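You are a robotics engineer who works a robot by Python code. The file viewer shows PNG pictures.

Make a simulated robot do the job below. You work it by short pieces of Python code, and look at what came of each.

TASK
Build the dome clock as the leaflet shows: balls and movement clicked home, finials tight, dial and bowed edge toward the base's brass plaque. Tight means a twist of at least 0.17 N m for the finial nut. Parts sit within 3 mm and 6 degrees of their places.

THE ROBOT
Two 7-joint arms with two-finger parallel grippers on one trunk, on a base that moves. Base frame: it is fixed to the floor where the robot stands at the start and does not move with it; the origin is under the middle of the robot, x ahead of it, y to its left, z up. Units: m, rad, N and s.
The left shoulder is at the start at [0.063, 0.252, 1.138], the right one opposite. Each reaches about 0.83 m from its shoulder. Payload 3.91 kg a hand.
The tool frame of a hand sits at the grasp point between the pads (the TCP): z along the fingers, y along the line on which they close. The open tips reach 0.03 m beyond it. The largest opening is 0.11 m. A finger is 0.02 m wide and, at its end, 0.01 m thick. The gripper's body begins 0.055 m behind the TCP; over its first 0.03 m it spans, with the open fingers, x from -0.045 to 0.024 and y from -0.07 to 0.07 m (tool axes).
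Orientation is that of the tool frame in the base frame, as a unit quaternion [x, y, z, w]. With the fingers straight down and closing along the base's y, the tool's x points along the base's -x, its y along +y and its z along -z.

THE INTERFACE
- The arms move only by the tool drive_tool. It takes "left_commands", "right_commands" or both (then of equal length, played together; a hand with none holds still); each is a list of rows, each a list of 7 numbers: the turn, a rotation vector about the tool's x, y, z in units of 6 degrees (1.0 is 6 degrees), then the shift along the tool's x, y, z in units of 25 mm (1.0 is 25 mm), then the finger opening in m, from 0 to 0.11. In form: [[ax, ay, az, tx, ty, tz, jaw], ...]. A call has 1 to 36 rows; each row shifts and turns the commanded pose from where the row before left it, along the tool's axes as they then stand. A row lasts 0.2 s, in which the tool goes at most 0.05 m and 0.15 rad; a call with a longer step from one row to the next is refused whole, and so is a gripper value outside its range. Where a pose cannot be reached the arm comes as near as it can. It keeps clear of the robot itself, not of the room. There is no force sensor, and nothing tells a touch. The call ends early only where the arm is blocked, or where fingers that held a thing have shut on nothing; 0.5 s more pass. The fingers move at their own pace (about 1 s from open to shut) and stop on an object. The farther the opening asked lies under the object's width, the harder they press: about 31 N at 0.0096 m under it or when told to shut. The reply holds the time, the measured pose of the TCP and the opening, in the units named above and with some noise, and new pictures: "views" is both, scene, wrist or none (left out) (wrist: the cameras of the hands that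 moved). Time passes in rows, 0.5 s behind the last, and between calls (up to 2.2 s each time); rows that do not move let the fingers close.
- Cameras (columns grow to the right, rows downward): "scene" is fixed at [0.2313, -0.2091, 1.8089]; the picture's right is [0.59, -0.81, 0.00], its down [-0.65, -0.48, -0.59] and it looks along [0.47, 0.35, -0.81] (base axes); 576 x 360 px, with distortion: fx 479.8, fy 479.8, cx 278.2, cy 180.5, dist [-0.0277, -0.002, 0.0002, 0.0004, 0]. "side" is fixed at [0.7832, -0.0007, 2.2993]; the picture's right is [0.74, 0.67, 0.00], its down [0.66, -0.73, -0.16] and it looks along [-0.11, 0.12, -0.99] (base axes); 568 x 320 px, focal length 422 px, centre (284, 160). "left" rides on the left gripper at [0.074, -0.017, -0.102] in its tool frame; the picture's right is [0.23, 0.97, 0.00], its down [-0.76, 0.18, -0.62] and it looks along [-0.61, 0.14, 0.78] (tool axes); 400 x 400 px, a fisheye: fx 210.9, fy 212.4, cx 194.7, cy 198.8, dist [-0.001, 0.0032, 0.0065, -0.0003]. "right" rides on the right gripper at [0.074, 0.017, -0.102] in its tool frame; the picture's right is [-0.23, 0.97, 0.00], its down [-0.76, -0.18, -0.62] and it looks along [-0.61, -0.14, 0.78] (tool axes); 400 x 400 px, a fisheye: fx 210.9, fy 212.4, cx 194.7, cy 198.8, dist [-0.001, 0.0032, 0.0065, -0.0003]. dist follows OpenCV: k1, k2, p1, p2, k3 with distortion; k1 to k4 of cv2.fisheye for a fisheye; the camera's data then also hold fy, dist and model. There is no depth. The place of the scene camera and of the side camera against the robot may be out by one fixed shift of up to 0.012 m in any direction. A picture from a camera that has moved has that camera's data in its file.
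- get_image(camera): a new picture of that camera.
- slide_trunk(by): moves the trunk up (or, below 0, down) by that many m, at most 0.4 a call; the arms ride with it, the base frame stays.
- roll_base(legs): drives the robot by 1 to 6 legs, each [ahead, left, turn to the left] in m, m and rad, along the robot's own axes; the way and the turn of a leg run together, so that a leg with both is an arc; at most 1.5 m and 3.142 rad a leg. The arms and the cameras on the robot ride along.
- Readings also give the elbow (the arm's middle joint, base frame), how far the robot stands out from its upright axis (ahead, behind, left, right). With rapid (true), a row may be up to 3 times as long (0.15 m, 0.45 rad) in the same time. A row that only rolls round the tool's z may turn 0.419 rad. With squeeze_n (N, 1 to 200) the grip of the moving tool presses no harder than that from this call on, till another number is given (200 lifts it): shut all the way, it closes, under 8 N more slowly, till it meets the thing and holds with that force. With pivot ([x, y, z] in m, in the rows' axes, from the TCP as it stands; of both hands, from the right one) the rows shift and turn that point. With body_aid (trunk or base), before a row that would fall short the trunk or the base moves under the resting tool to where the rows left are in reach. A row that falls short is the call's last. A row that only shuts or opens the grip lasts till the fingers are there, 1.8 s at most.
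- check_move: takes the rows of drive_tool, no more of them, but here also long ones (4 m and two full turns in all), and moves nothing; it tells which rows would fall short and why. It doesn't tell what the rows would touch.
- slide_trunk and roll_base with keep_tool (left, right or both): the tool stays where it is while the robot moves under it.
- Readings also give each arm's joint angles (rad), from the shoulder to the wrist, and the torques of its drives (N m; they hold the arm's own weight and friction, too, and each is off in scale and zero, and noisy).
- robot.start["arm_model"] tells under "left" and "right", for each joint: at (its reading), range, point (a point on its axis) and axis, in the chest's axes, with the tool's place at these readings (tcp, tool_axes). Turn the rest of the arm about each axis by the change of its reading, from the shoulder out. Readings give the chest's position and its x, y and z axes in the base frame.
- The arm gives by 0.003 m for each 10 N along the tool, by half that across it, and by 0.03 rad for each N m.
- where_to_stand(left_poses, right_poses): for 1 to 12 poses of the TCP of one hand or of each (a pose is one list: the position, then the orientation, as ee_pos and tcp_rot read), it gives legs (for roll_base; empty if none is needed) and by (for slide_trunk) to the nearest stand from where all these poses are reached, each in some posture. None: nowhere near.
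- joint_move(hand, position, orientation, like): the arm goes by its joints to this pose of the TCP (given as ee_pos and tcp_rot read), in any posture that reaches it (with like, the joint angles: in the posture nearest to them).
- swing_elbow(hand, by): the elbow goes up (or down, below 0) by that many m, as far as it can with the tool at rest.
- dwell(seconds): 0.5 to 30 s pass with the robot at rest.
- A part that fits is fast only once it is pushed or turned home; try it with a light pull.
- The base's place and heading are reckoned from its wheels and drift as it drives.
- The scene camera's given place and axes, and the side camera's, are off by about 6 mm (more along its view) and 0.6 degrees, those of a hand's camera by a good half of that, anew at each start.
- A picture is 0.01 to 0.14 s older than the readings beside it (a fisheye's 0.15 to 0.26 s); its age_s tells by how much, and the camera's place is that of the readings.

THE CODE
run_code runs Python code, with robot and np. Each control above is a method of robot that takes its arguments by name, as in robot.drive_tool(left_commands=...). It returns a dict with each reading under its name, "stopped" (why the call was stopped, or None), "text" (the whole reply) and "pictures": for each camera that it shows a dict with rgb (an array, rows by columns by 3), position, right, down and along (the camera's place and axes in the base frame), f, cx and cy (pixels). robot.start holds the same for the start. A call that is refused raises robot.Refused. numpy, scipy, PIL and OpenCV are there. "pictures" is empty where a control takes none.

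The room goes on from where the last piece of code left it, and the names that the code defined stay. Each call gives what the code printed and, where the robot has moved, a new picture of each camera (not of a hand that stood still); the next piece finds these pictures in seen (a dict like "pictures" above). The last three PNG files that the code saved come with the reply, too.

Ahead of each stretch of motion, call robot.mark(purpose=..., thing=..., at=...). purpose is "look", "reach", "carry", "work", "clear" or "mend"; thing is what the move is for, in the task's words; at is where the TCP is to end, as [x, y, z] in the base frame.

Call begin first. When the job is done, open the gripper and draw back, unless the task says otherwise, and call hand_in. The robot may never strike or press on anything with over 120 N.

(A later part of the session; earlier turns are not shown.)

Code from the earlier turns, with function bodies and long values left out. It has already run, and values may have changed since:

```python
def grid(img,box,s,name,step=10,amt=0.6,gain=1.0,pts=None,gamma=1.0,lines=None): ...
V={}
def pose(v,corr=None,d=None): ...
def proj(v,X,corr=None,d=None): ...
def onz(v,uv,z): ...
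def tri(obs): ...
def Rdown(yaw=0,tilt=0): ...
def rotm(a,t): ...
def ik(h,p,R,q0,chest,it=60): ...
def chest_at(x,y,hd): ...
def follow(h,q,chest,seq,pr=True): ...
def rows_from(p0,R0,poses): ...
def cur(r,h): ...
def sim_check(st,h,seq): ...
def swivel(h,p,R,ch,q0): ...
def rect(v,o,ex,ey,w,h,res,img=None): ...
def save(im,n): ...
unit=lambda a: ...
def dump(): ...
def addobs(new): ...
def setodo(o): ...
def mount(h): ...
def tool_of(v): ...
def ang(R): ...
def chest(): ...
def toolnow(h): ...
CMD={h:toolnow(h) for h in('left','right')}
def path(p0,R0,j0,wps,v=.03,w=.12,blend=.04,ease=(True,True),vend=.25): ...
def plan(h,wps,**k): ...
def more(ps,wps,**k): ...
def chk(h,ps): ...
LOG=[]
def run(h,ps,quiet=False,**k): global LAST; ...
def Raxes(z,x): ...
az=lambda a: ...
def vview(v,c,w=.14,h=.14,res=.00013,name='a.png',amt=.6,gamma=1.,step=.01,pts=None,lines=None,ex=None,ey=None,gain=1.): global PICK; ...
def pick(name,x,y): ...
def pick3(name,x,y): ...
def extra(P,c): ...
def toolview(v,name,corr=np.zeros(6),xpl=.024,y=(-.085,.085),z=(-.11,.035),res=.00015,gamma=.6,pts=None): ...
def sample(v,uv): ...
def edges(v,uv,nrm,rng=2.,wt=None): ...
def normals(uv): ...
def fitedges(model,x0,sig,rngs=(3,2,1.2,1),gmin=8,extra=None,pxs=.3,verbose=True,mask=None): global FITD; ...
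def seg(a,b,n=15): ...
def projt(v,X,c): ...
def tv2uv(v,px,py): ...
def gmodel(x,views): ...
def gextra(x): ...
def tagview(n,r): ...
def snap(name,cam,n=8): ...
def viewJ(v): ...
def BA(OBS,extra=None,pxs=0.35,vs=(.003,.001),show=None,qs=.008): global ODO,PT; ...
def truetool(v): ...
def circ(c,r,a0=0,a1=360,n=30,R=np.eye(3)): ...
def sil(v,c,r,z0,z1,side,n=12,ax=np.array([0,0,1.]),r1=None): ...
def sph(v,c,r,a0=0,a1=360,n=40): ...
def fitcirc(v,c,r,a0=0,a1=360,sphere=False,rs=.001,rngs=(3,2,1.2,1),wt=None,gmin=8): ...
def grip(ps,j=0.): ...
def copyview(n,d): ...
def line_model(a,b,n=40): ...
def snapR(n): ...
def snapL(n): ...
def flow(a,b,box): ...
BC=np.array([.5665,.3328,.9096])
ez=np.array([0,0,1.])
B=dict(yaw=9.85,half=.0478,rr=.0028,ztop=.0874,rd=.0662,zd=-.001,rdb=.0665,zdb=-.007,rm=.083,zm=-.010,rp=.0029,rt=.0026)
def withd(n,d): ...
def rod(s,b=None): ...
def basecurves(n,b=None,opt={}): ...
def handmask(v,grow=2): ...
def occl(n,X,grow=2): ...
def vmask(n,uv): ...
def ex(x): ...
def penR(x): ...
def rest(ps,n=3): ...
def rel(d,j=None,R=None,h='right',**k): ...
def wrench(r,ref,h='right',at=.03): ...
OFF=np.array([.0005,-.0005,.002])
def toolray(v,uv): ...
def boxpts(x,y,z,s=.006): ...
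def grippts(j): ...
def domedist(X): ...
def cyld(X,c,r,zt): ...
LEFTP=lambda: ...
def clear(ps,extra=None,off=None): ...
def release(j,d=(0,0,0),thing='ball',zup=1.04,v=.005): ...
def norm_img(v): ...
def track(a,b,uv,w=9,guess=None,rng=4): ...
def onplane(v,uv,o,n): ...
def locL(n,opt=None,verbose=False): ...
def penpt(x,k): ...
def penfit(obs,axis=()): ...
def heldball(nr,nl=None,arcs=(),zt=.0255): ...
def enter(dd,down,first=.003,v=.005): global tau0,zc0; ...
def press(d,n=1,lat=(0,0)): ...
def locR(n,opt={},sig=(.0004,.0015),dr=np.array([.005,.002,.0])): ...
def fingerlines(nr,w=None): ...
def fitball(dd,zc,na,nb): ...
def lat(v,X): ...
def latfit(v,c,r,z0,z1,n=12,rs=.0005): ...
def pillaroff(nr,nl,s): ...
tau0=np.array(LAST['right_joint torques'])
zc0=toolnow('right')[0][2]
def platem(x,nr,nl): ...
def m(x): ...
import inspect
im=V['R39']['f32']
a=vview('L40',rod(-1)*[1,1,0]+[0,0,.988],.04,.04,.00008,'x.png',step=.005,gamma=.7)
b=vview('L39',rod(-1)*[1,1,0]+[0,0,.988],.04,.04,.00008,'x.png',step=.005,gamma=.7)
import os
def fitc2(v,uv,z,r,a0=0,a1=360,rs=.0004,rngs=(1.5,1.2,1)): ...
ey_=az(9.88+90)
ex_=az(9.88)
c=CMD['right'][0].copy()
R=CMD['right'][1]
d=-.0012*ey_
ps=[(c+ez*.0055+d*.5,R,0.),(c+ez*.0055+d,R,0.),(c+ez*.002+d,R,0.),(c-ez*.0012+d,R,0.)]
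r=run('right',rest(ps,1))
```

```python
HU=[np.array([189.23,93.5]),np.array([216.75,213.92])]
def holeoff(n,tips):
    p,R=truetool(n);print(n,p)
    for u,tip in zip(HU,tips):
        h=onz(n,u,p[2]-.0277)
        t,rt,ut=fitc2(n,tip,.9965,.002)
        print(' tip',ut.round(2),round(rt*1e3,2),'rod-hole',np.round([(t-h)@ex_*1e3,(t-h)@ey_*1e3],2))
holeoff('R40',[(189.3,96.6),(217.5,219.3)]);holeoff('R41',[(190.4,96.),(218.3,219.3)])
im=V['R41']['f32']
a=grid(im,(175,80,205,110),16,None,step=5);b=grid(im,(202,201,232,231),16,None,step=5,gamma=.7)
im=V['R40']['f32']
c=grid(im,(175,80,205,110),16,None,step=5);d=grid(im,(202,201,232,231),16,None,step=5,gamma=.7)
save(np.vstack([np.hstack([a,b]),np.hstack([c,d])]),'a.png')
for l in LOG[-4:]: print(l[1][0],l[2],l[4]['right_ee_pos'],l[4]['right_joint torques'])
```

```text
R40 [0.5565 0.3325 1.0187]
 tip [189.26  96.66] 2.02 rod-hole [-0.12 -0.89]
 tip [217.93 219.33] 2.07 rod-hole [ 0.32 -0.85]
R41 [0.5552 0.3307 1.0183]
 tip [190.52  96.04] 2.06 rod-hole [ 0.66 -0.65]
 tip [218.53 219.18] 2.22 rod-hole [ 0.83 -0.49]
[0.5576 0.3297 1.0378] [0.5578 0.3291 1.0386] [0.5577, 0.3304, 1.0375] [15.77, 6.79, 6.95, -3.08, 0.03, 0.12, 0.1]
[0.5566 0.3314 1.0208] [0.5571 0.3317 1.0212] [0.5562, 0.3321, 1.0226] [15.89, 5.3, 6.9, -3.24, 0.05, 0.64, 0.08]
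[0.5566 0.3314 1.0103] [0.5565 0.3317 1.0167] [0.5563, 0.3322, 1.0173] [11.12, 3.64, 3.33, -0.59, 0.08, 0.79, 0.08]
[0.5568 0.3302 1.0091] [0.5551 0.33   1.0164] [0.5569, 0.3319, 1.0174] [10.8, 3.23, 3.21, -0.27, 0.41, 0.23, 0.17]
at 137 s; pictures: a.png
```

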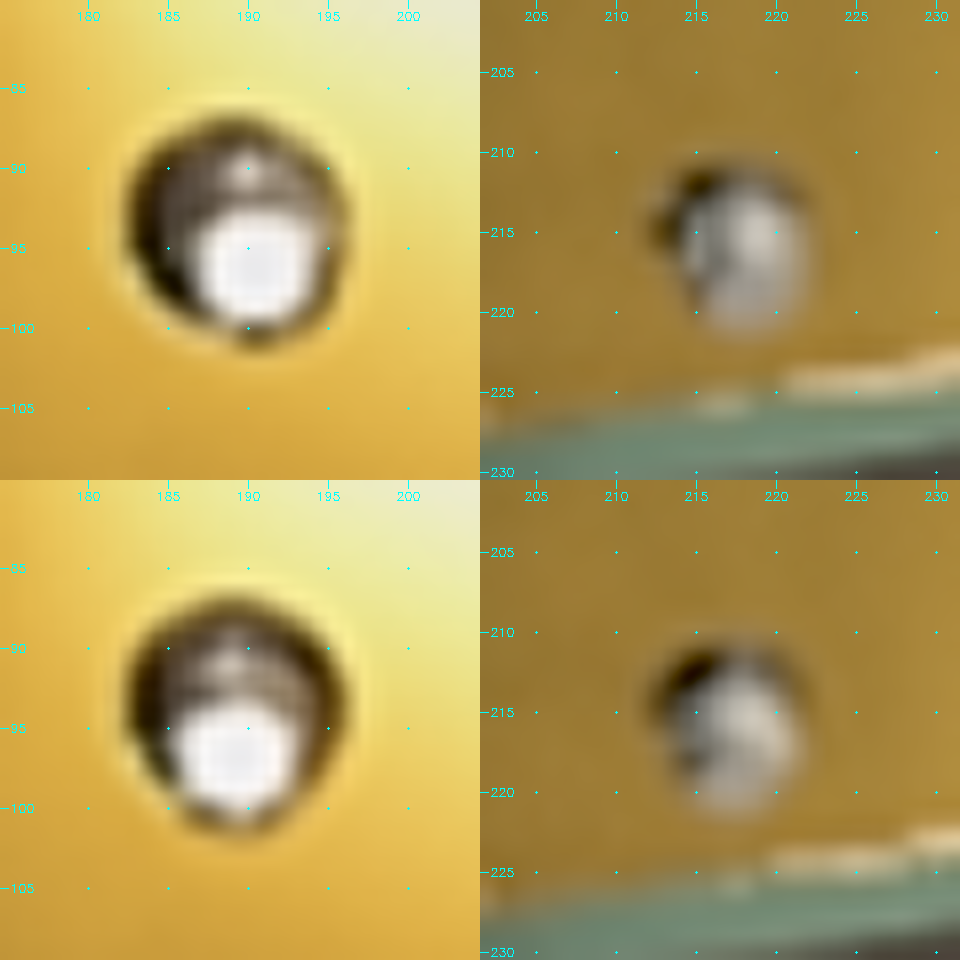

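```python
c=CMD['right'][0].copy();R=CMD['right'][1];u=unit(.75*ex_-.62*ey_);d=.0018*u
robot.mark(purpose="carry",thing="plate",at=list(c+d))
ps=[(c+ez*.0025+d*.4,R,0.),(c+ez*.0025+d*.7,R,0.),(c+ez*.002+d,R,0.)]
r=run('right',rest(ps,1));print(wrench(r,tau0),zc0-LOG[-1][2][2])
snapR('R42');snapL('L42');locL('L42')
grid(V['R42']['f32'],(120,40,280,240),5,'a.png',step=20)
grid(V['L42']['f32'],(180,30,320,170),7,'b.png',step=20)
```

```text
right t 137.8 stop None tcp [0.5556 0.3315 1.017 ] err mm [-2.8  2.1  5.9] rot err [ 8.1 -3.8 -0.9] read-cam [1.5 0.4 0.4] jaw 0.0513
   q [2.566, -0.084, -1.976, 1.491, 2.168, -1.222, 3.014] tau [12.26, 5.54, 3.25, -1.31, -0.19, -0.35, 0.05] elbow [0.5428, 0.0365, 1.2952] chest [0.1953, 0.1468, 1.148]
[-1.2  2.1 10.5] 0.02166166368136202
L42 dev [-0.6 -0.8  0.2  0.4  0.6 -0.2] n 9 rms 0.14
at 138 s; pictures: scene, side, a.png, b.png
```

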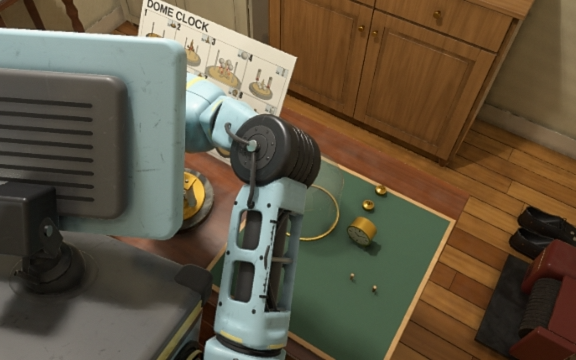

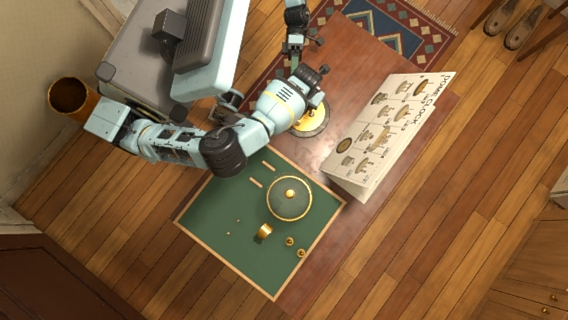

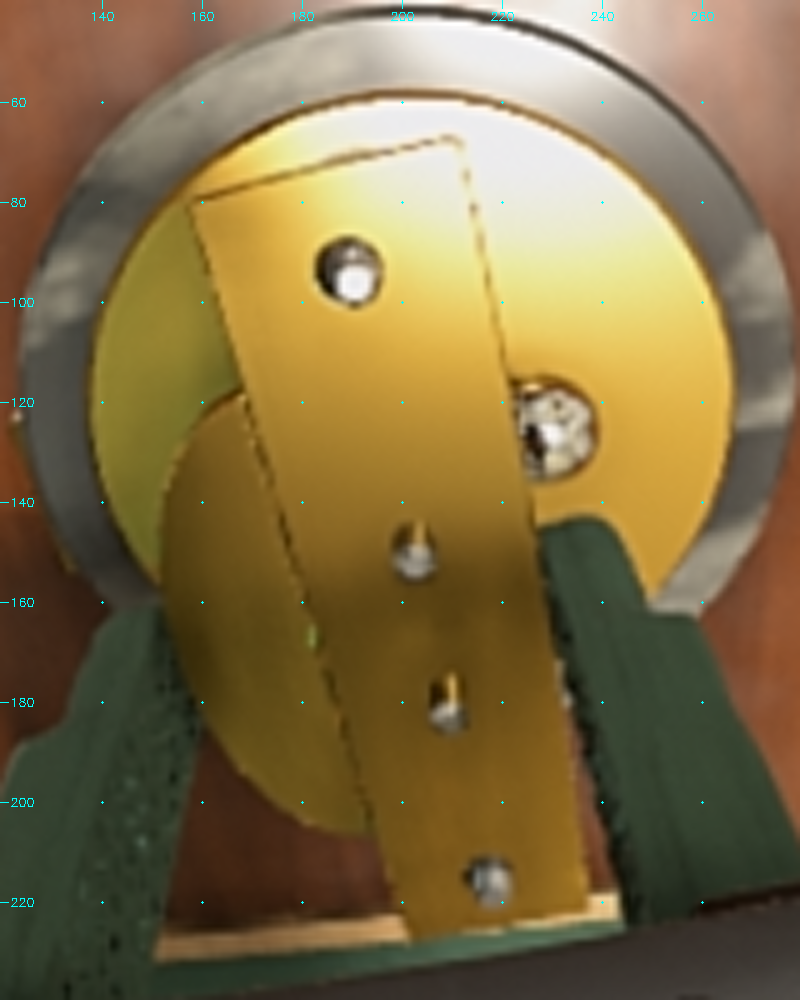

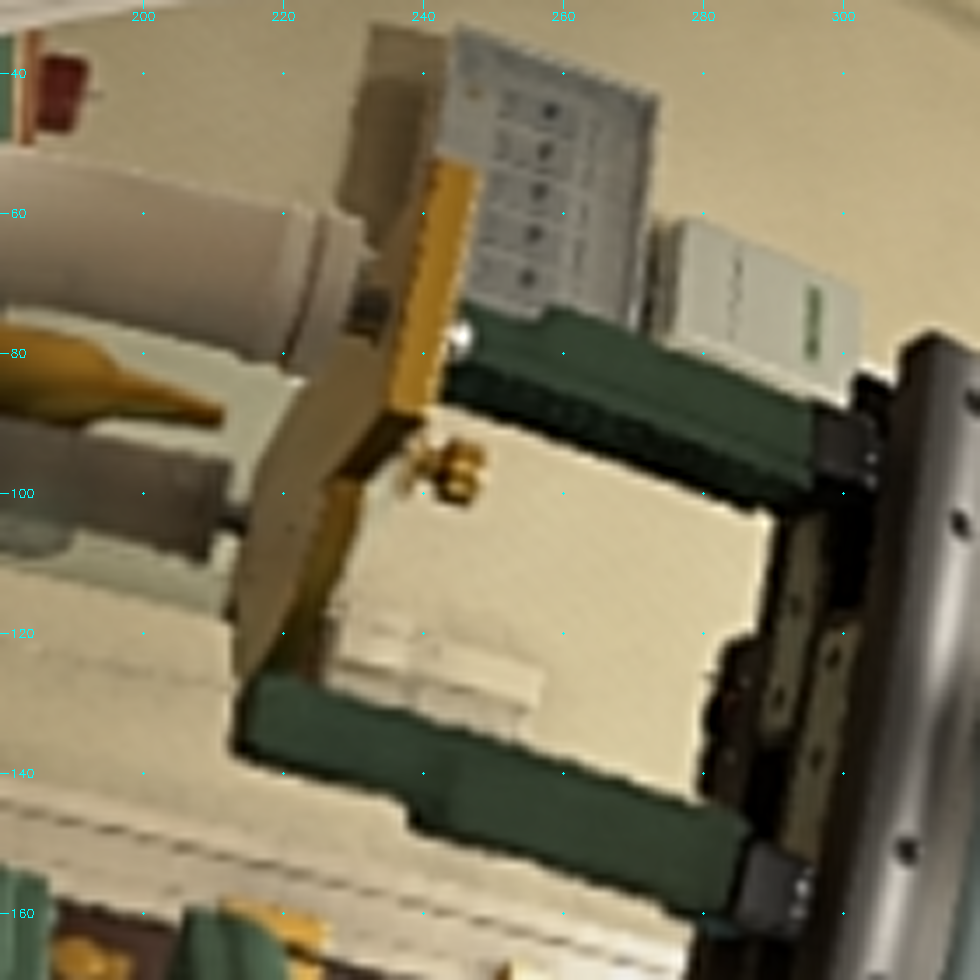

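```python
holeoff('R42',[(190.4,96.),(218.3,219.3)])
c=CMD['right'][0].copy();R=CMD['right'][1]
ps=[(c+ez*.0012+u*.0002,R,0.),(c+ez*.0022+u*.0004,R,0.),(c+ez*.003+u*.0005,R,0.)]
r=run('right',rest(ps,1));print(wrench(r,tau0),zc0-LOG[-1][2][2])
snapR('R43');snapL('L43');locL('L43')
grid(V['R43']['f32'],(120,40,280,240),5,'a.png',step=20)
grid(V['L43']['f32'],(180,30,320,170),7,'b.png',step=20)
```

```text
R42 [0.5556 0.3322 1.019 ]
 tip [190.51  96.02] 2.06 rod-hole [ 0.65 -0.77]
 tip [218.5  219.29] 2.21 rod-hole [ 0.78 -1.2 ]
right t 138.7 stop None tcp [0.5573 0.3299 1.0141] err mm [-1.5  0.8 -0. ] rot err [ 4.4 -0.4  0.1] read-cam [0.1 1.1 0.7] jaw 0.0513
   q [2.56, -0.082, -1.977, 1.492, 2.166, -1.22, 3.012] tau [16.38, 8.01, 6.0, -3.09, -0.14, -0.17, 0.02] elbow [0.5459, 0.0358, 1.2925] chest [0.1952, 0.1464, 1.147]
[-1.   1.4  0.1] 0.024569491602303817
L43 dev [ 0.4 -0.3  0.2  0.1 -0.   0. ] n 9 rms 0.19
at 139 s; pictures: scene, side, a.png, b.png
```

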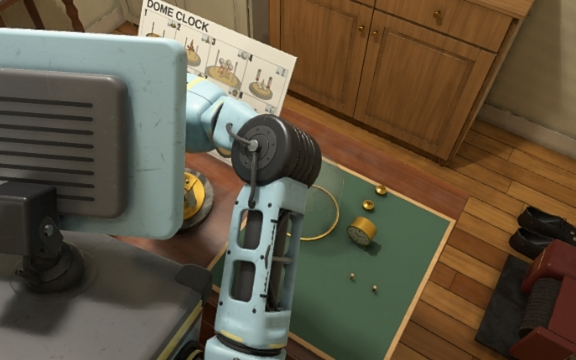

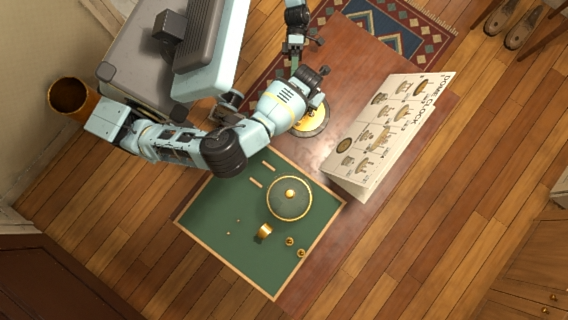

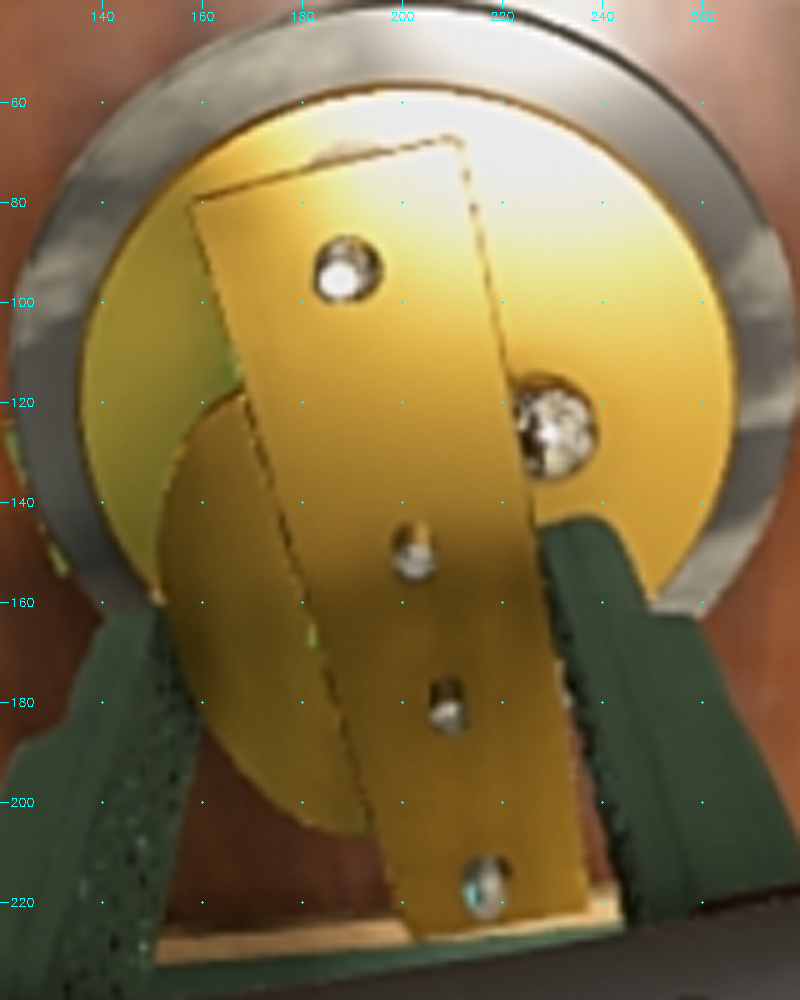

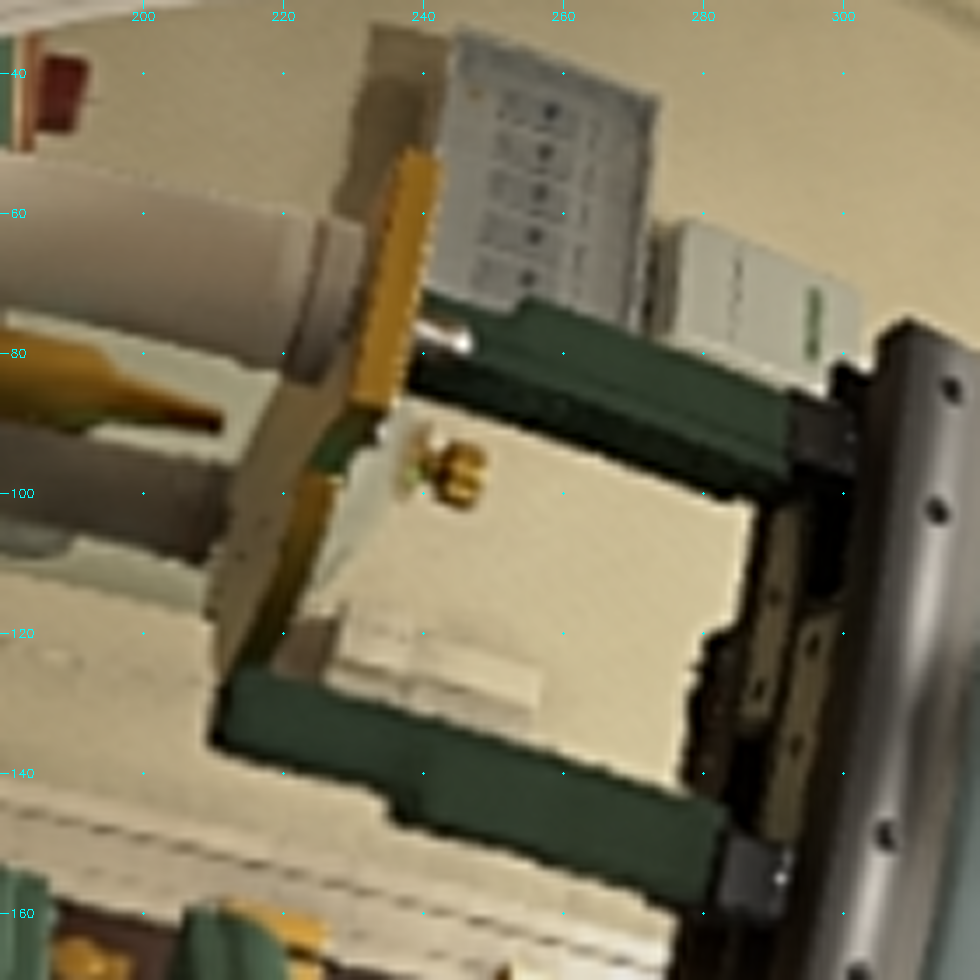

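```python
F,dz=press(.0042,n=1,lat=(-u*.0012)[:2])
snapR('R44');snapL('L44');locL('L44')
vview('L44',BC*[1,1,0]+[0,0,.96],.16,.13,.00016,'a.png',step=.01,gamma=.8)
snap('S2','scene');snap('D2','side')
a=grid(V['S2']['f32'],(335,175,405,260),9,None);b=grid(V['D2']['f32'],(245,205,315,290),9,None)
save(np.hstack([a,b]),'b.png')
print(V['S2']['d'],V['S1']['d'],V['D2']['d'],V['D1']['d'])
print({k:np.round(v,4) for k,v in PT.items()})
```

```text
right t 139.6 stop None tcp [0.5564 0.3293 1.0115] err mm [-1.3 -0.4  1.6] rot err [ 2.9 -1.1 -1.9] read-cam [ 1.3  3.  -0.6] jaw 0.0513
   q [2.557, -0.086, -1.981, 1.492, 2.162, -1.218, 3.016] tau [15.12, 6.1, 6.08, -2.88, -0.06, 0.28, 0.02] elbow [0.5453, 0.0357, 1.2934] chest [0.1953, 0.146, 1.1471]
F [-0.5 -0.7  3. ] went 0.0271641202790025
L44 dev [-0.2 -0.8  0.2  0.4 -0.  -0.1] n 9 rms 0.69
[0. 0. 0. 0. 0. 0.] [0. 0. 0. 0. 0. 0.] [0. 0. 0. 0. 0. 0.] [0. 0. 0. 0. 0. 0.]
{'trayNL': array([0.4527, 0.1651, 0.8864]), 'trayNR': array([ 0.4832, -0.2346,  0.8861]), 'trayFR': array([ 0.9023, -0.2024,  0.8862]), 'trayFL': array([0.8723, 0.1958, 0.8867]), 'ballA': array([0.5484, 0.1265, 0.8982]), 'ballB': array([0.6042, 0.1367, 0.8978]), 'ballC': array([ 0.555 , -0.1445,  0.8975]), 'ballD': array([ 0.7604, -0.1283,  0.8979]), 'pil1': array([ 0.6424, -0.0873,  0.958 ]), 'pil2': array([ 0.6461, -0.1372,  0.9581]), 'plH1': array([ 0.5503, -0.0077,  0.8914]), 'plH2': array([ 0.5468, -0.1038,  0.8913]), 'plP1': array([ 0.5493, -0.0439,  0.8973]), 'plP2': array([ 0.5487, -0.068 ,  0.8972]), 'rodRt': array([0.5747, 0.2856, 0.9969]), 'rodRb': array([0.5747, 0.2856, 0.9095]), 'rodLt': array([0.5585, 0.3798, 0.9971]), 'rodLb': array([0.5583, 0.3799, 0.9096]), 'pint': array([0.5667, 0.3328, 0.9319]), 'pinb': array([0.5665, 0.3328, 0.9096]), 'leafNR':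 array([0.7263, 0.2171, 0.8843]), 'leafTR': array([0.8762, 0.2251, 1.1493]), 'knob': array([0.719 , 0.0796, 1.0823]), 'fin1': array([ 0.812 , -0.0255,  0.8986]), 'fin2': array([ 0.8651, -0.0282,  0.8988]), 'penA': array([ 0.8278, -0.1286,  0.8932]), 'penB': array([ 0.8479, -0.1012,  0.8932]), 'penC': array([ 0.855 , -0.1489,  0.8931]), 'penT': array([ 0.8557, -0.124 ,  0.947 ])}
at 140 s; pictures: scene, side, a.png, b.png
```

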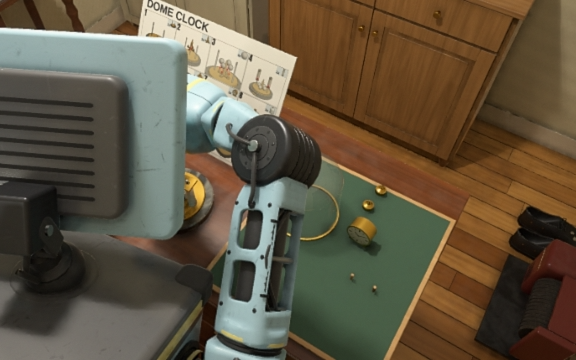

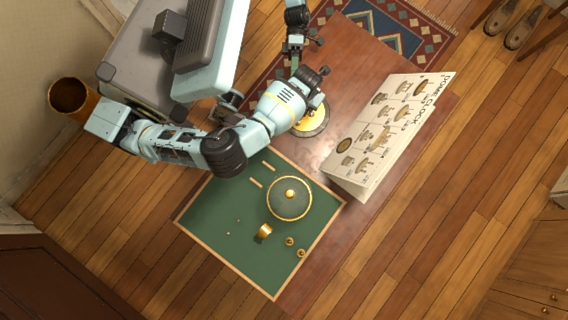

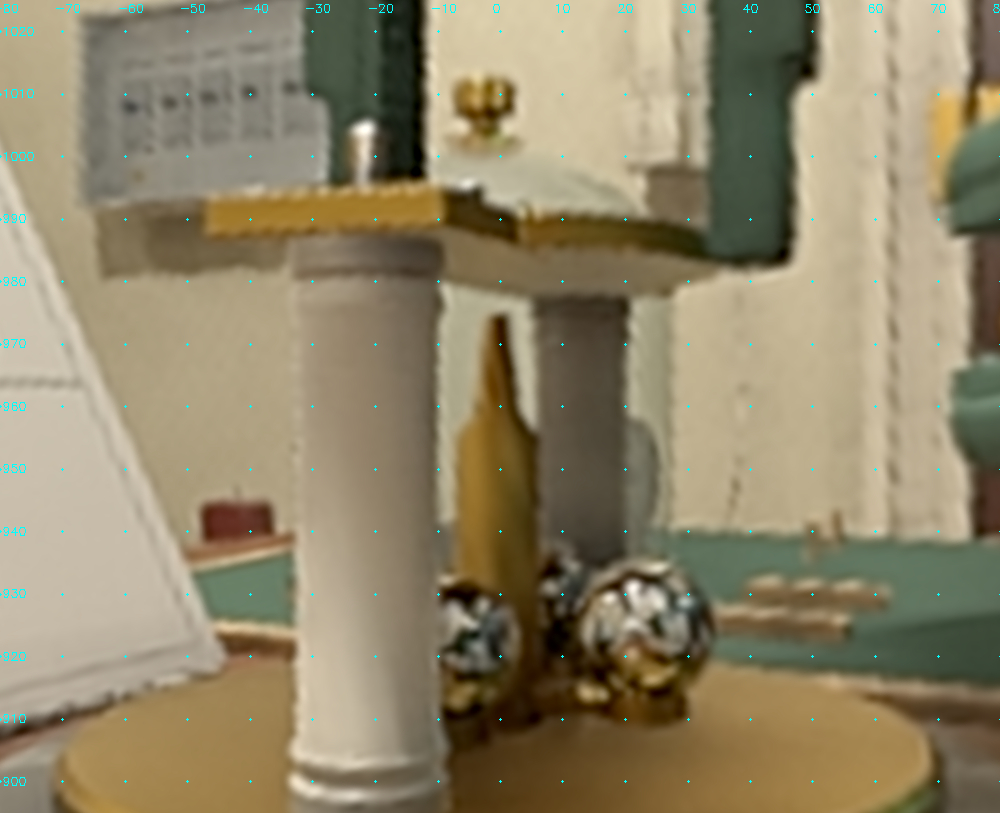

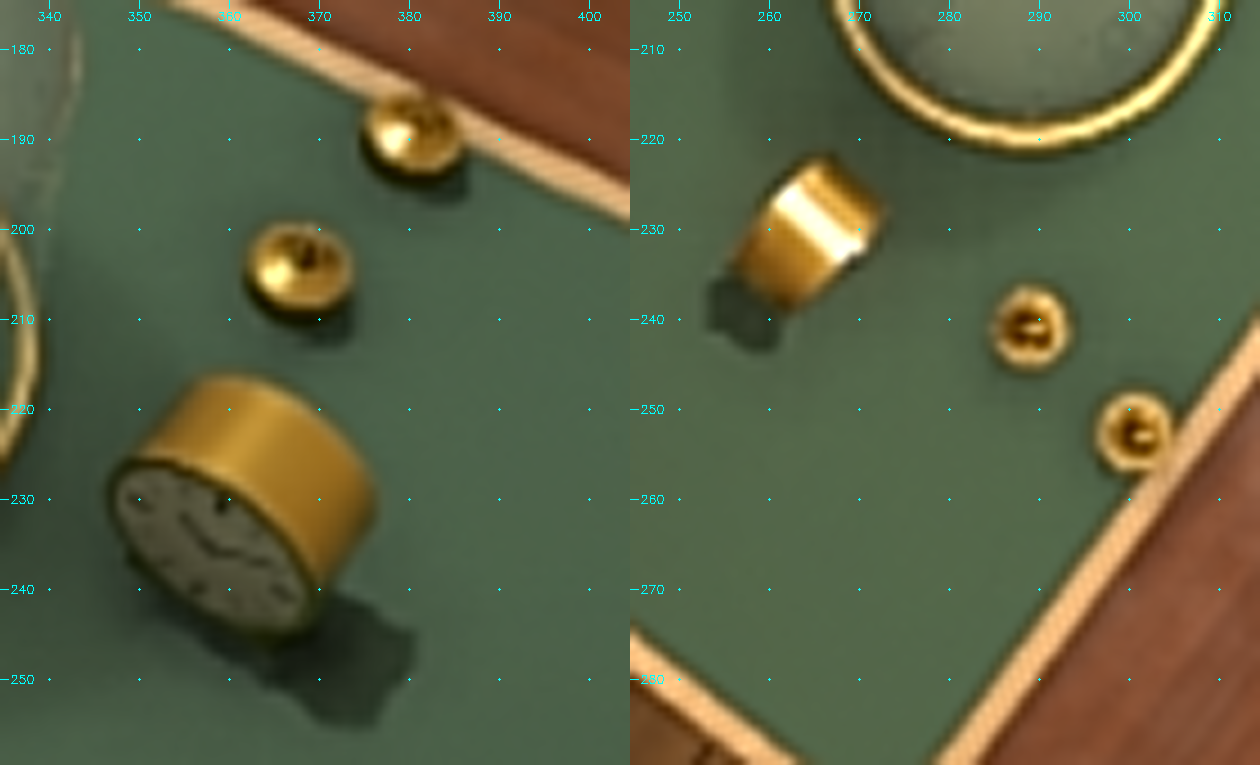

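```python
NR=PT['leafNR'];TR=PT['leafTR'];up=unit(TR-NR);lf=unit(np.cross(ez,up));print(up,lf,np.linalg.norm(TR-NR))
# which views see the lower row of panels best
for pan,off in(('6',.235),('7',.14)):
    X=NR+up*.14+lf*off;L=[]
    for n,v in V.items():
        if n[0] in'~_':continue
        try:
            uv=proj(n,X);p=pose(v)[1];d=X-p;
            if (d@pose(v)[0][:,2])>0 and 0<uv[0]<v['f32'].shape[1] and 0<uv[1]<v['f32'].shape[0]:
                s=np.linalg.norm(np.cross(np.r_[proj(n,X+up*.01)-uv,0],np.r_[proj(n,X+lf*.01)-uv,0]))**.5;L.append((round(s,1),n,uv.round(0)))
        except Exception as e: pass
    print(pan,sorted(L,key=lambda a:-a[0])[:14])
out=rect(V['S0'],TR+lf*.38,-lf,-up,.38,.305,.0003,V['S0']['f32']);save(out,'a.png')
```

```text
[0.4922 0.0263 0.8701] [-0.0533  0.9986  0.    ] 0.3045044692053219
6 [(np.float64(8.8), 'R20', array([315., 386.])), (np.float64(8.8), 'R21', array([312., 384.])), (np.float64(8.5), 'R19', array([311., 371.])), (np.float64(7.3), 'R29', array([  1., 300.])), (np.float64(7.2), 'R27', array([  7., 286.])), (np.float64(6.7), 'R9', array([292., 330.])), (np.float64(6.7), 'R10', array([294., 337.])), (np.float64(6.6), 'R8', array([290., 322.])), (np.float64(6.6), 'R32', array([183., 331.])), (np.float64(6.5), 'R5', array([288., 312.])), (np.float64(6.5), 'R6', array([288., 312.])), (np.float64(6.5), 'R7', array([289., 315.])), (np.float64(6.3), 'R13', array([291., 348.])), (np.float64(6.3), 'R14', array([291., 352.]))]
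7 [(np.float64(9.5), 'R21', array([220., 397.])), (np.float64(9.3), 'R19', array([222., 384.])), (np.float64(7.2), 'R9', array([223., 340.])), (np.float64(7.2), 'R10', array([224., 348.])), (np.float64(7.1), 'R8', array([222., 332.])), (np.float64(7.0), 'R7', array([224., 325.])), (np.float64(7.0), 'R32', array([116., 320.])), (np.float64(6.9), 'R5', array([223., 321.])), (np.float64(6.9), 'R6', array([223., 321.])), (np.float64(6.8), 'R35', array([186., 330.])), (np.float64(6.7), 'R13', array([226., 359.])), (np.float64(6.7), 'R14', array([225., 362.])), (np.float64(6.7), 'R15', array([225., 363.])), (np.float64(6.7), 'R16', array([225., 363.]))]
at 140 s; pictures: a.png
```

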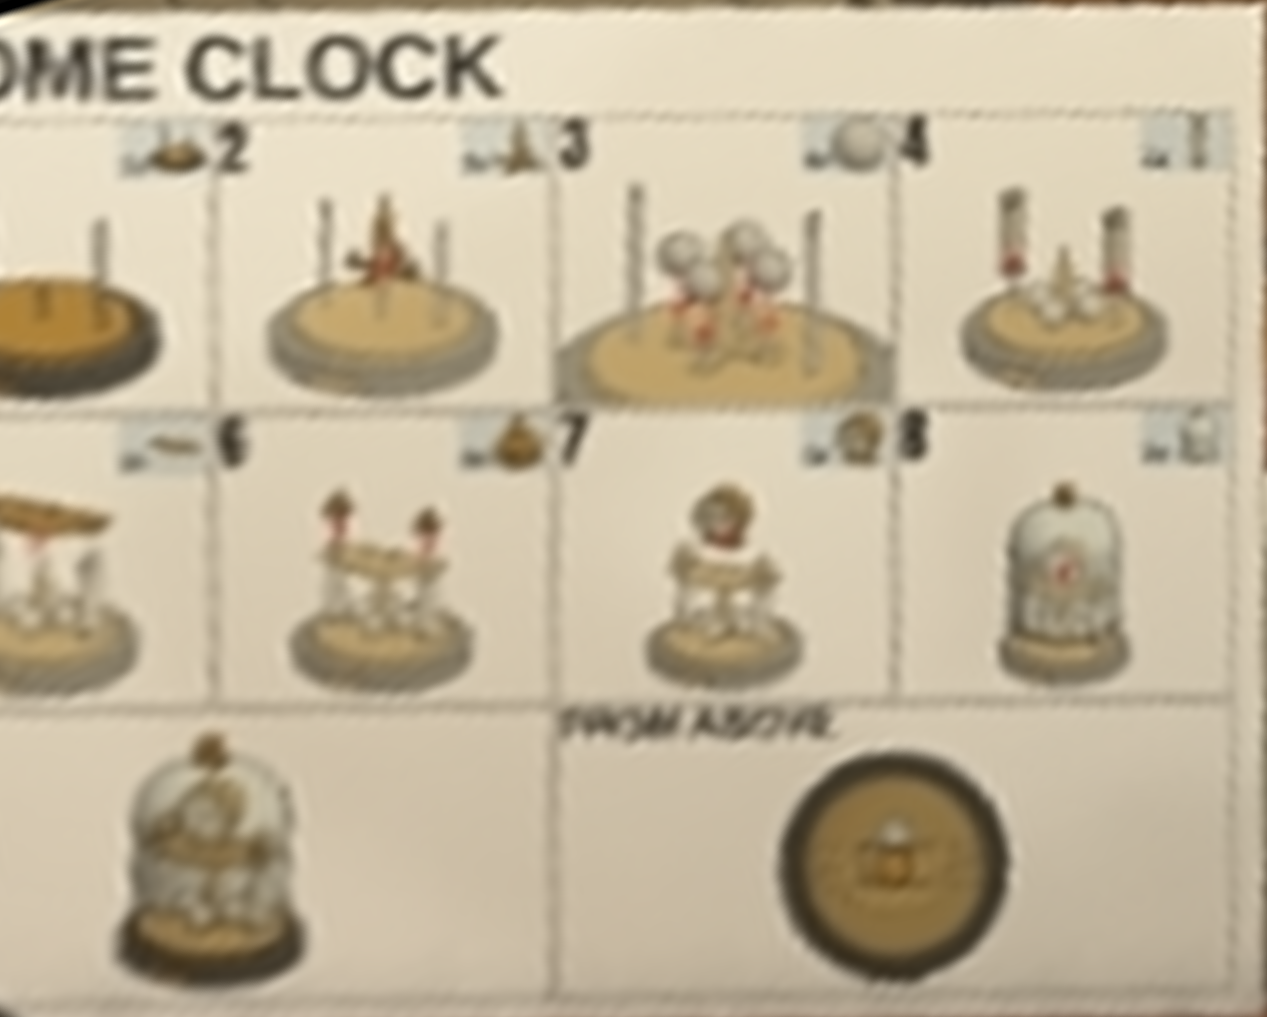

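```python
def bestviews(X,k=10):
    L=[]
    for n,v in V.items():
        if n[0] in'~_':continue
        uv=proj(n,X);R,p=pose(v);d=X-p
        if (d@R[:,2])>0 and 0<uv[0]<v['f32'].shape[1] and 0<uv[1]<v['f32'].shape[0]:
            if v['cam'] in('left','right') and (uv[1]>235 or np.linalg.norm(uv-[195,199])>235):continue
            L.append((round(float(np.linalg.norm(d)),3),n,uv.round(0)))
    return sorted(L,key=lambda a:a[0])[:k]
print(bestviews(PT['fin1']));print(bestviews(np.array([.74,-.05,.92])))
ims=[]
for _,n,_ in bestviews(PT['fin1'])[:3]:
    ims.append(np.vstack([vview(n,PT[f],.05,.05,.00012,'a.png',step=.005,gamma=.7) for f in('fin1','fin2')]))
save(np.hstack(ims),'a.png')
ims=[vview(n,np.array([.74,-.05,.92]),.1,.1,.00024,'b.png',step=.01,gamma=.7) for _,n,_ in bestviews(np.array([.74,-.05,.92]))[:9]]
save(np.vstack([np.hstack(ims[i:i+3]) for i in(0,3,6)]),'b.png')
```

```text
[(0.17, 'R4', array([324., 105.])), (0.179, 'R3', array([317., 104.])), (0.238, 'R2', array([288.,  93.])), (0.464, 'R1', array([138., 209.])), (0.509, 'R34', array([ 15., 180.])), (0.609, 'L0', array([ 65., 224.])), (0.651, 'L3', array([182.,  71.])), (0.652, 'L16', array([180.,  71.])), (0.653, 'L7', array([180.,  72.])), (0.653, 'L8', array([180.,  72.]))]
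[(0.208, 'R2', array([273.,  20.])), (0.237, 'R37', array([ 17., 234.])), (0.242, 'R36', array([ 23., 228.])), (0.412, 'R1', array([119., 188.])), (0.559, 'L0', array([ 48., 208.])), (0.635, 'L3', array([183.,  96.])), (0.636, 'L16', array([182.,  97.])), (0.637, 'L7', array([181.,  97.])), (0.637, 'L8', array([181.,  97.])), (0.637, 'L9', array([181.,  97.]))]
at 140 s; pictures: a.png, b.png
```

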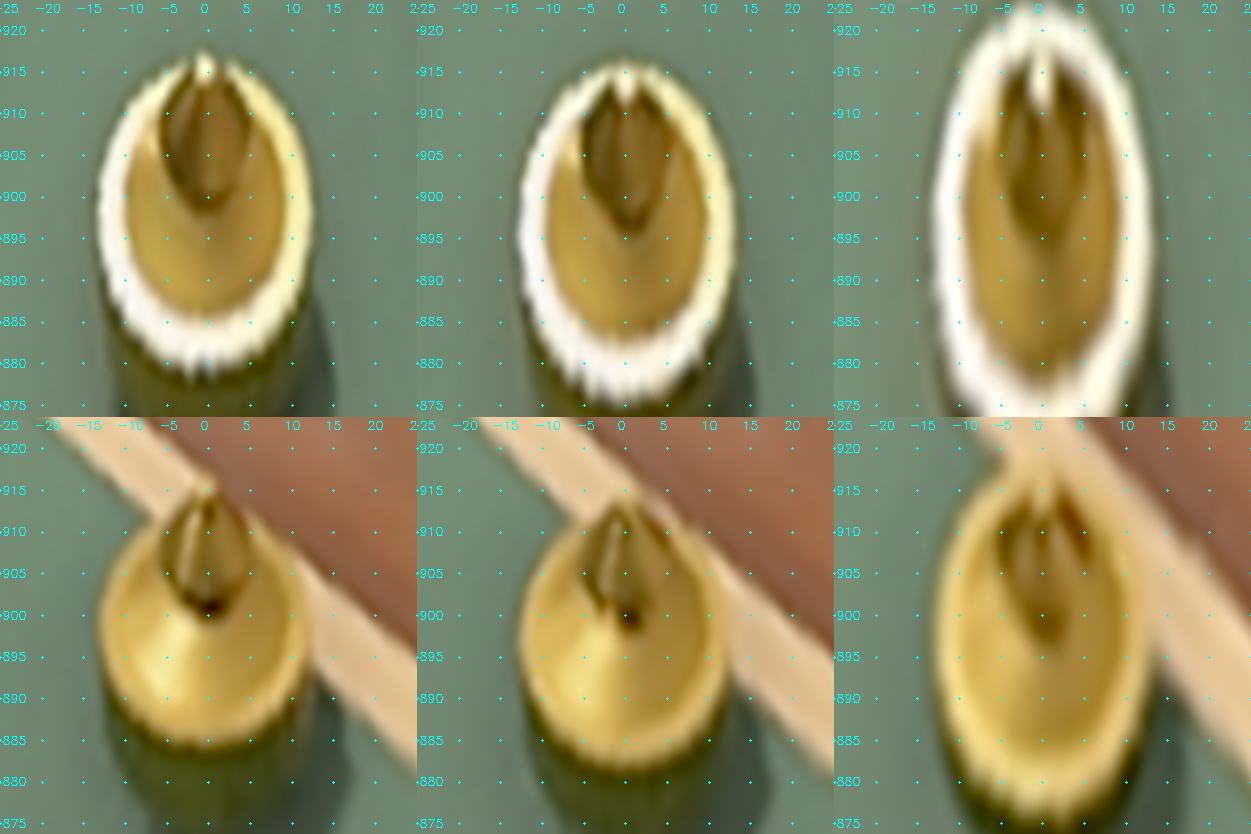

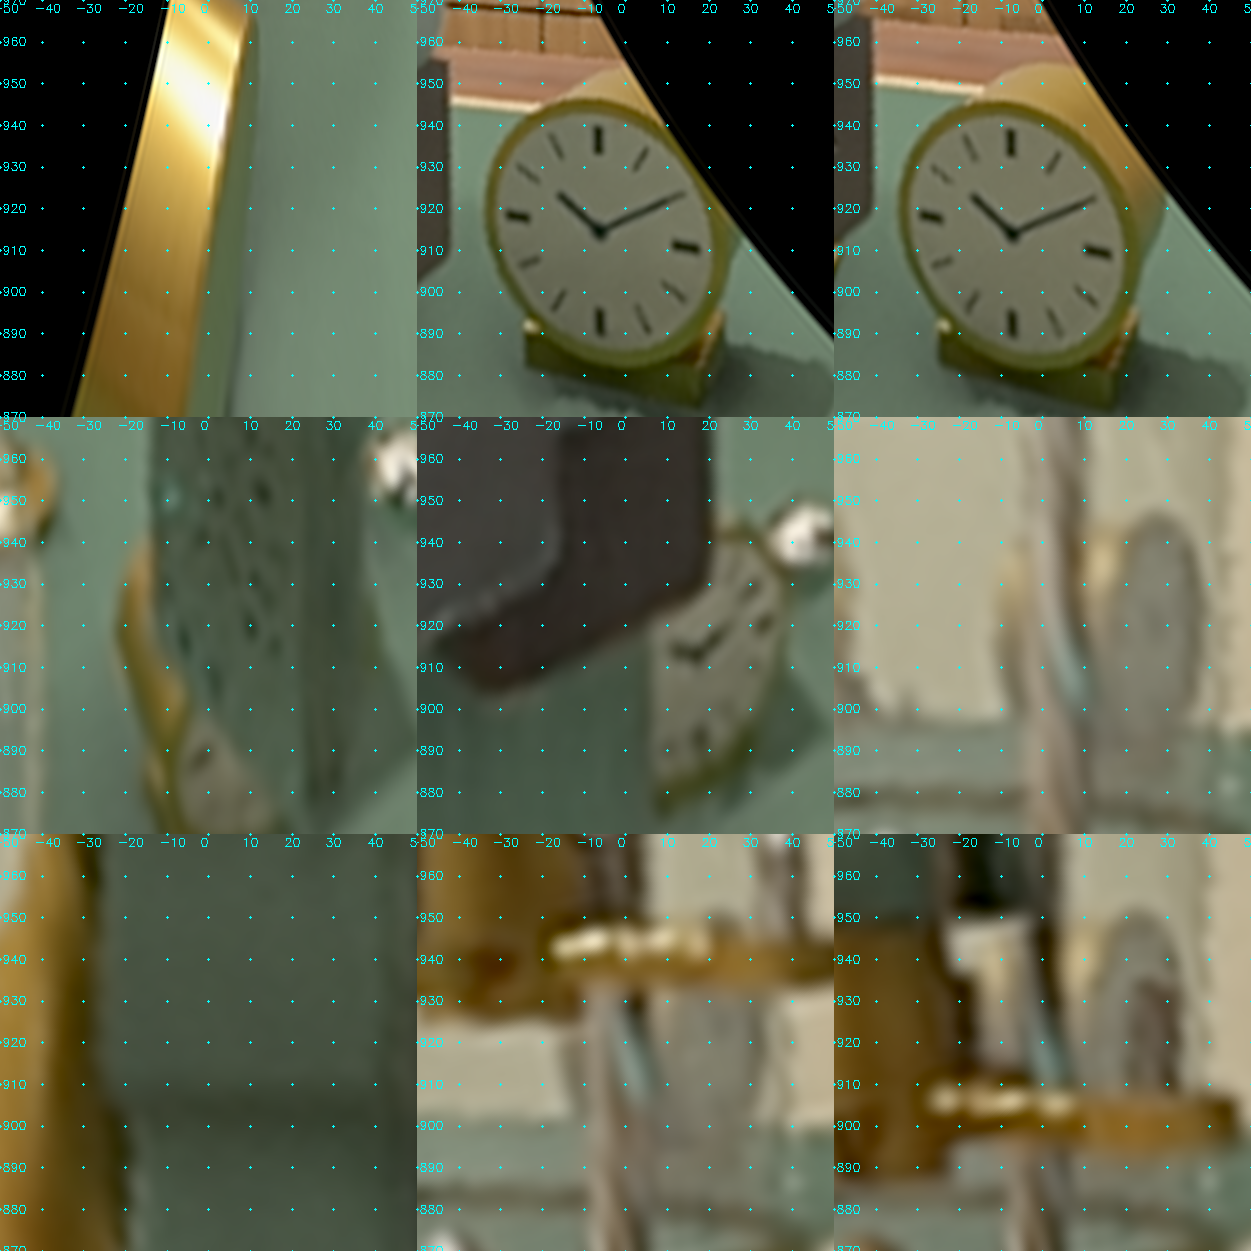

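```python
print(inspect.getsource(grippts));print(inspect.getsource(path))
r=robot.get_image(camera='right');print([k for k in r if k!='pictures'],r['text'][:300])
for f in('fin1','fin2'):
    for yw in(60,80,100,115,131,145,160):
        print(f,yw,{k:a for k,a in clear([(PT[f]*[1,1,0]+[0,0,z],Rdown(yw),.045) for z in(.9195,.95,.98,1.01)]).items() if k in('dome','mov')})
c=CMD['right'][0];f1=PT['fin1']*[1,1,0]-OFF*[1,1,0]
ps=path(c,CMD['right'][1],.066,[(c+ez*.035,None,None),(np.array([.60,.27,1.14]),Rdown(-20),.055),(f1+[0,0,1.15],Rdown(100),.045),(f1+[0,0,1.07],Rdown(128),None),(f1+[0,0,.94],None,None)])
print(chk('right',ps),clear(ps))
```

```text
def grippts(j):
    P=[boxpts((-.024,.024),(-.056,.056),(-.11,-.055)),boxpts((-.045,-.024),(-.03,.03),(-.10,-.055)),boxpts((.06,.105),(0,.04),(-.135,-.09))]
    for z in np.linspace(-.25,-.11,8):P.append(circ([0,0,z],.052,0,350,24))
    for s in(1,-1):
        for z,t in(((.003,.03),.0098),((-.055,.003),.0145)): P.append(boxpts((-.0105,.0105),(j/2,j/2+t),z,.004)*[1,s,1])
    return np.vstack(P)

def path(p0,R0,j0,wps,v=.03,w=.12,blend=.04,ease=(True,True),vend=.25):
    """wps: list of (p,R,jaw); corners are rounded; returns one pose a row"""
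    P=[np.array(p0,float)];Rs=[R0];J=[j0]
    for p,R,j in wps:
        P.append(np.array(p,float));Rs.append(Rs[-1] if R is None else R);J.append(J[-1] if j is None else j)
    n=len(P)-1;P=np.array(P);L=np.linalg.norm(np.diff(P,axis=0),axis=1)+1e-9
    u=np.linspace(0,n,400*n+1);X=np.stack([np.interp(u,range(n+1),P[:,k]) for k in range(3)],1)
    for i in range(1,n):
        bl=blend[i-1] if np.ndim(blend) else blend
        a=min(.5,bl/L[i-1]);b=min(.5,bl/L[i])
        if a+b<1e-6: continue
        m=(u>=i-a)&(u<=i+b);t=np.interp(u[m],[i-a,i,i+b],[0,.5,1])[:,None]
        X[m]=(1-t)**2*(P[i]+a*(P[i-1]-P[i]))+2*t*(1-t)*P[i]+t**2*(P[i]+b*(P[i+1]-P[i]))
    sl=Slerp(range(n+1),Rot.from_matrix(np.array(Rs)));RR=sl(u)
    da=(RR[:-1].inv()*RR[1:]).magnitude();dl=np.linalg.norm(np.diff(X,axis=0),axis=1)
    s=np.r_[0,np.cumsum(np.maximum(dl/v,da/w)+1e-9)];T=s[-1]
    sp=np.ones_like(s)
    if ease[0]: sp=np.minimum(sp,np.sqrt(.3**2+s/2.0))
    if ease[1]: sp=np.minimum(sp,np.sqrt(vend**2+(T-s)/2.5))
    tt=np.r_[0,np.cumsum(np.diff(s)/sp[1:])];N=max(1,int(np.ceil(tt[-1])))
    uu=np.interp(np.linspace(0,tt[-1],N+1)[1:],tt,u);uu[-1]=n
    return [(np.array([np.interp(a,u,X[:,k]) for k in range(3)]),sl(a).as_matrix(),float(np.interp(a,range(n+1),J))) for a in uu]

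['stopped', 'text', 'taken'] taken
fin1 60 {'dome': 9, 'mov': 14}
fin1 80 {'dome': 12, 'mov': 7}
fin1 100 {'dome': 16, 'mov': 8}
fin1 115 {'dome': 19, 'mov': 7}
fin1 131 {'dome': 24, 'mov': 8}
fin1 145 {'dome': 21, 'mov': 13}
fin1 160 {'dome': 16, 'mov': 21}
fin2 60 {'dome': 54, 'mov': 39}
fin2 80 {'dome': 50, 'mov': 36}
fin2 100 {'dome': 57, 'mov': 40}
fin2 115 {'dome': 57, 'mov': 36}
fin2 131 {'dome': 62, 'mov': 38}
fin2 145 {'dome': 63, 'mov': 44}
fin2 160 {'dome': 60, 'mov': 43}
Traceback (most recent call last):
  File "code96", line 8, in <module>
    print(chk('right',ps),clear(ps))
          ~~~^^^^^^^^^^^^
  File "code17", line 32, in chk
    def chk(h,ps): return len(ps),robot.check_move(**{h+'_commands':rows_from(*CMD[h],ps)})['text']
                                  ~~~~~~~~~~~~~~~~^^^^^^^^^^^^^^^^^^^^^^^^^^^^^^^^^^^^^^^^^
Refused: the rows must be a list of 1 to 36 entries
at 140 s; pictures: none, as the robot has not moved
```

```python
def movR(x):
    a=az(x[3]);return np.stack([a,np.cross(ez,a),ez],1)   # x: from dial to back
def movcirc(x,d,r,a0,a1,n=30):
    R=movR(x);return circ(np.array(x[:3])+R[:,0]*d,r,a0,a1,n,np.stack([R[:,1],R[:,2],R[:,0]],1))
def movsil(v,x,side):
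    R=movR(x);return sil(v,x[:3],x[4],-x[5]/2*.8,x[5]/2*.8,side,8,ax=R[:,0])
x0=np.array([.7365,-.0495,.9215,0,.028,.032])
def movshow(x,views,name,s=.1):
    ims=[]
    for n in views:
        L=[proj(n,movcirc(x,d,x[4],0,360,60)) for d in(-x[5]/2,x[5]/2)]
        uv=np.vstack(L);c=(uv.max(0)+uv.min(0))/2;h=(uv.max(0)-uv.min(0)).max()*.7
        im=grid(V[n]['f32'],(c[0]-h,c[1]-h,c[0]+h,c[1]+h),int(300/h)+1,None,lines=L,gamma=.7)
        o=np.zeros((620,620,3),np.uint8);im=im[:620,:620];o[:im.shape[0],:im.shape[1]]=im;ims.append(o)
    while len(ims)%2: ims.append(ims[0]*0)
    save(np.vstack([np.hstack(ims[i:i+2]) for i in range(0,len(ims),2)]),name)
X,res=tri({'S2':np.array([358.7,235.6]),'R37':pick('b.png',0,0)*0+proj('R37',np.array([.74,-.05,.9143])+np.cross(unit((np.array([.74,-.05,.92])-pose(V['R37'])[1])*[1,1,0]),ez)*(-.006))});print(X,res)
for uv in([264.5,221.8],[272.5,228.5],[262.5,239],[256,233]):print(onz('D2',np.array(uv,float),.922))
x0[:3]=X+az(0)*.016
movshow(x0,['S2','D2','R36','R37'],'a.png')
```

```text
[ 0.7148 -0.054   0.9262] [-0.8123 -0.1272 -0.3291 -0.1825]
[ 0.7131 -0.0319  0.922 ]
[ 0.7465 -0.0308  0.922 ]
[ 0.7446 -0.0766  0.922 ]
[ 0.7164 -0.0763  0.922 ]
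at 140 s; pictures: a.png
```

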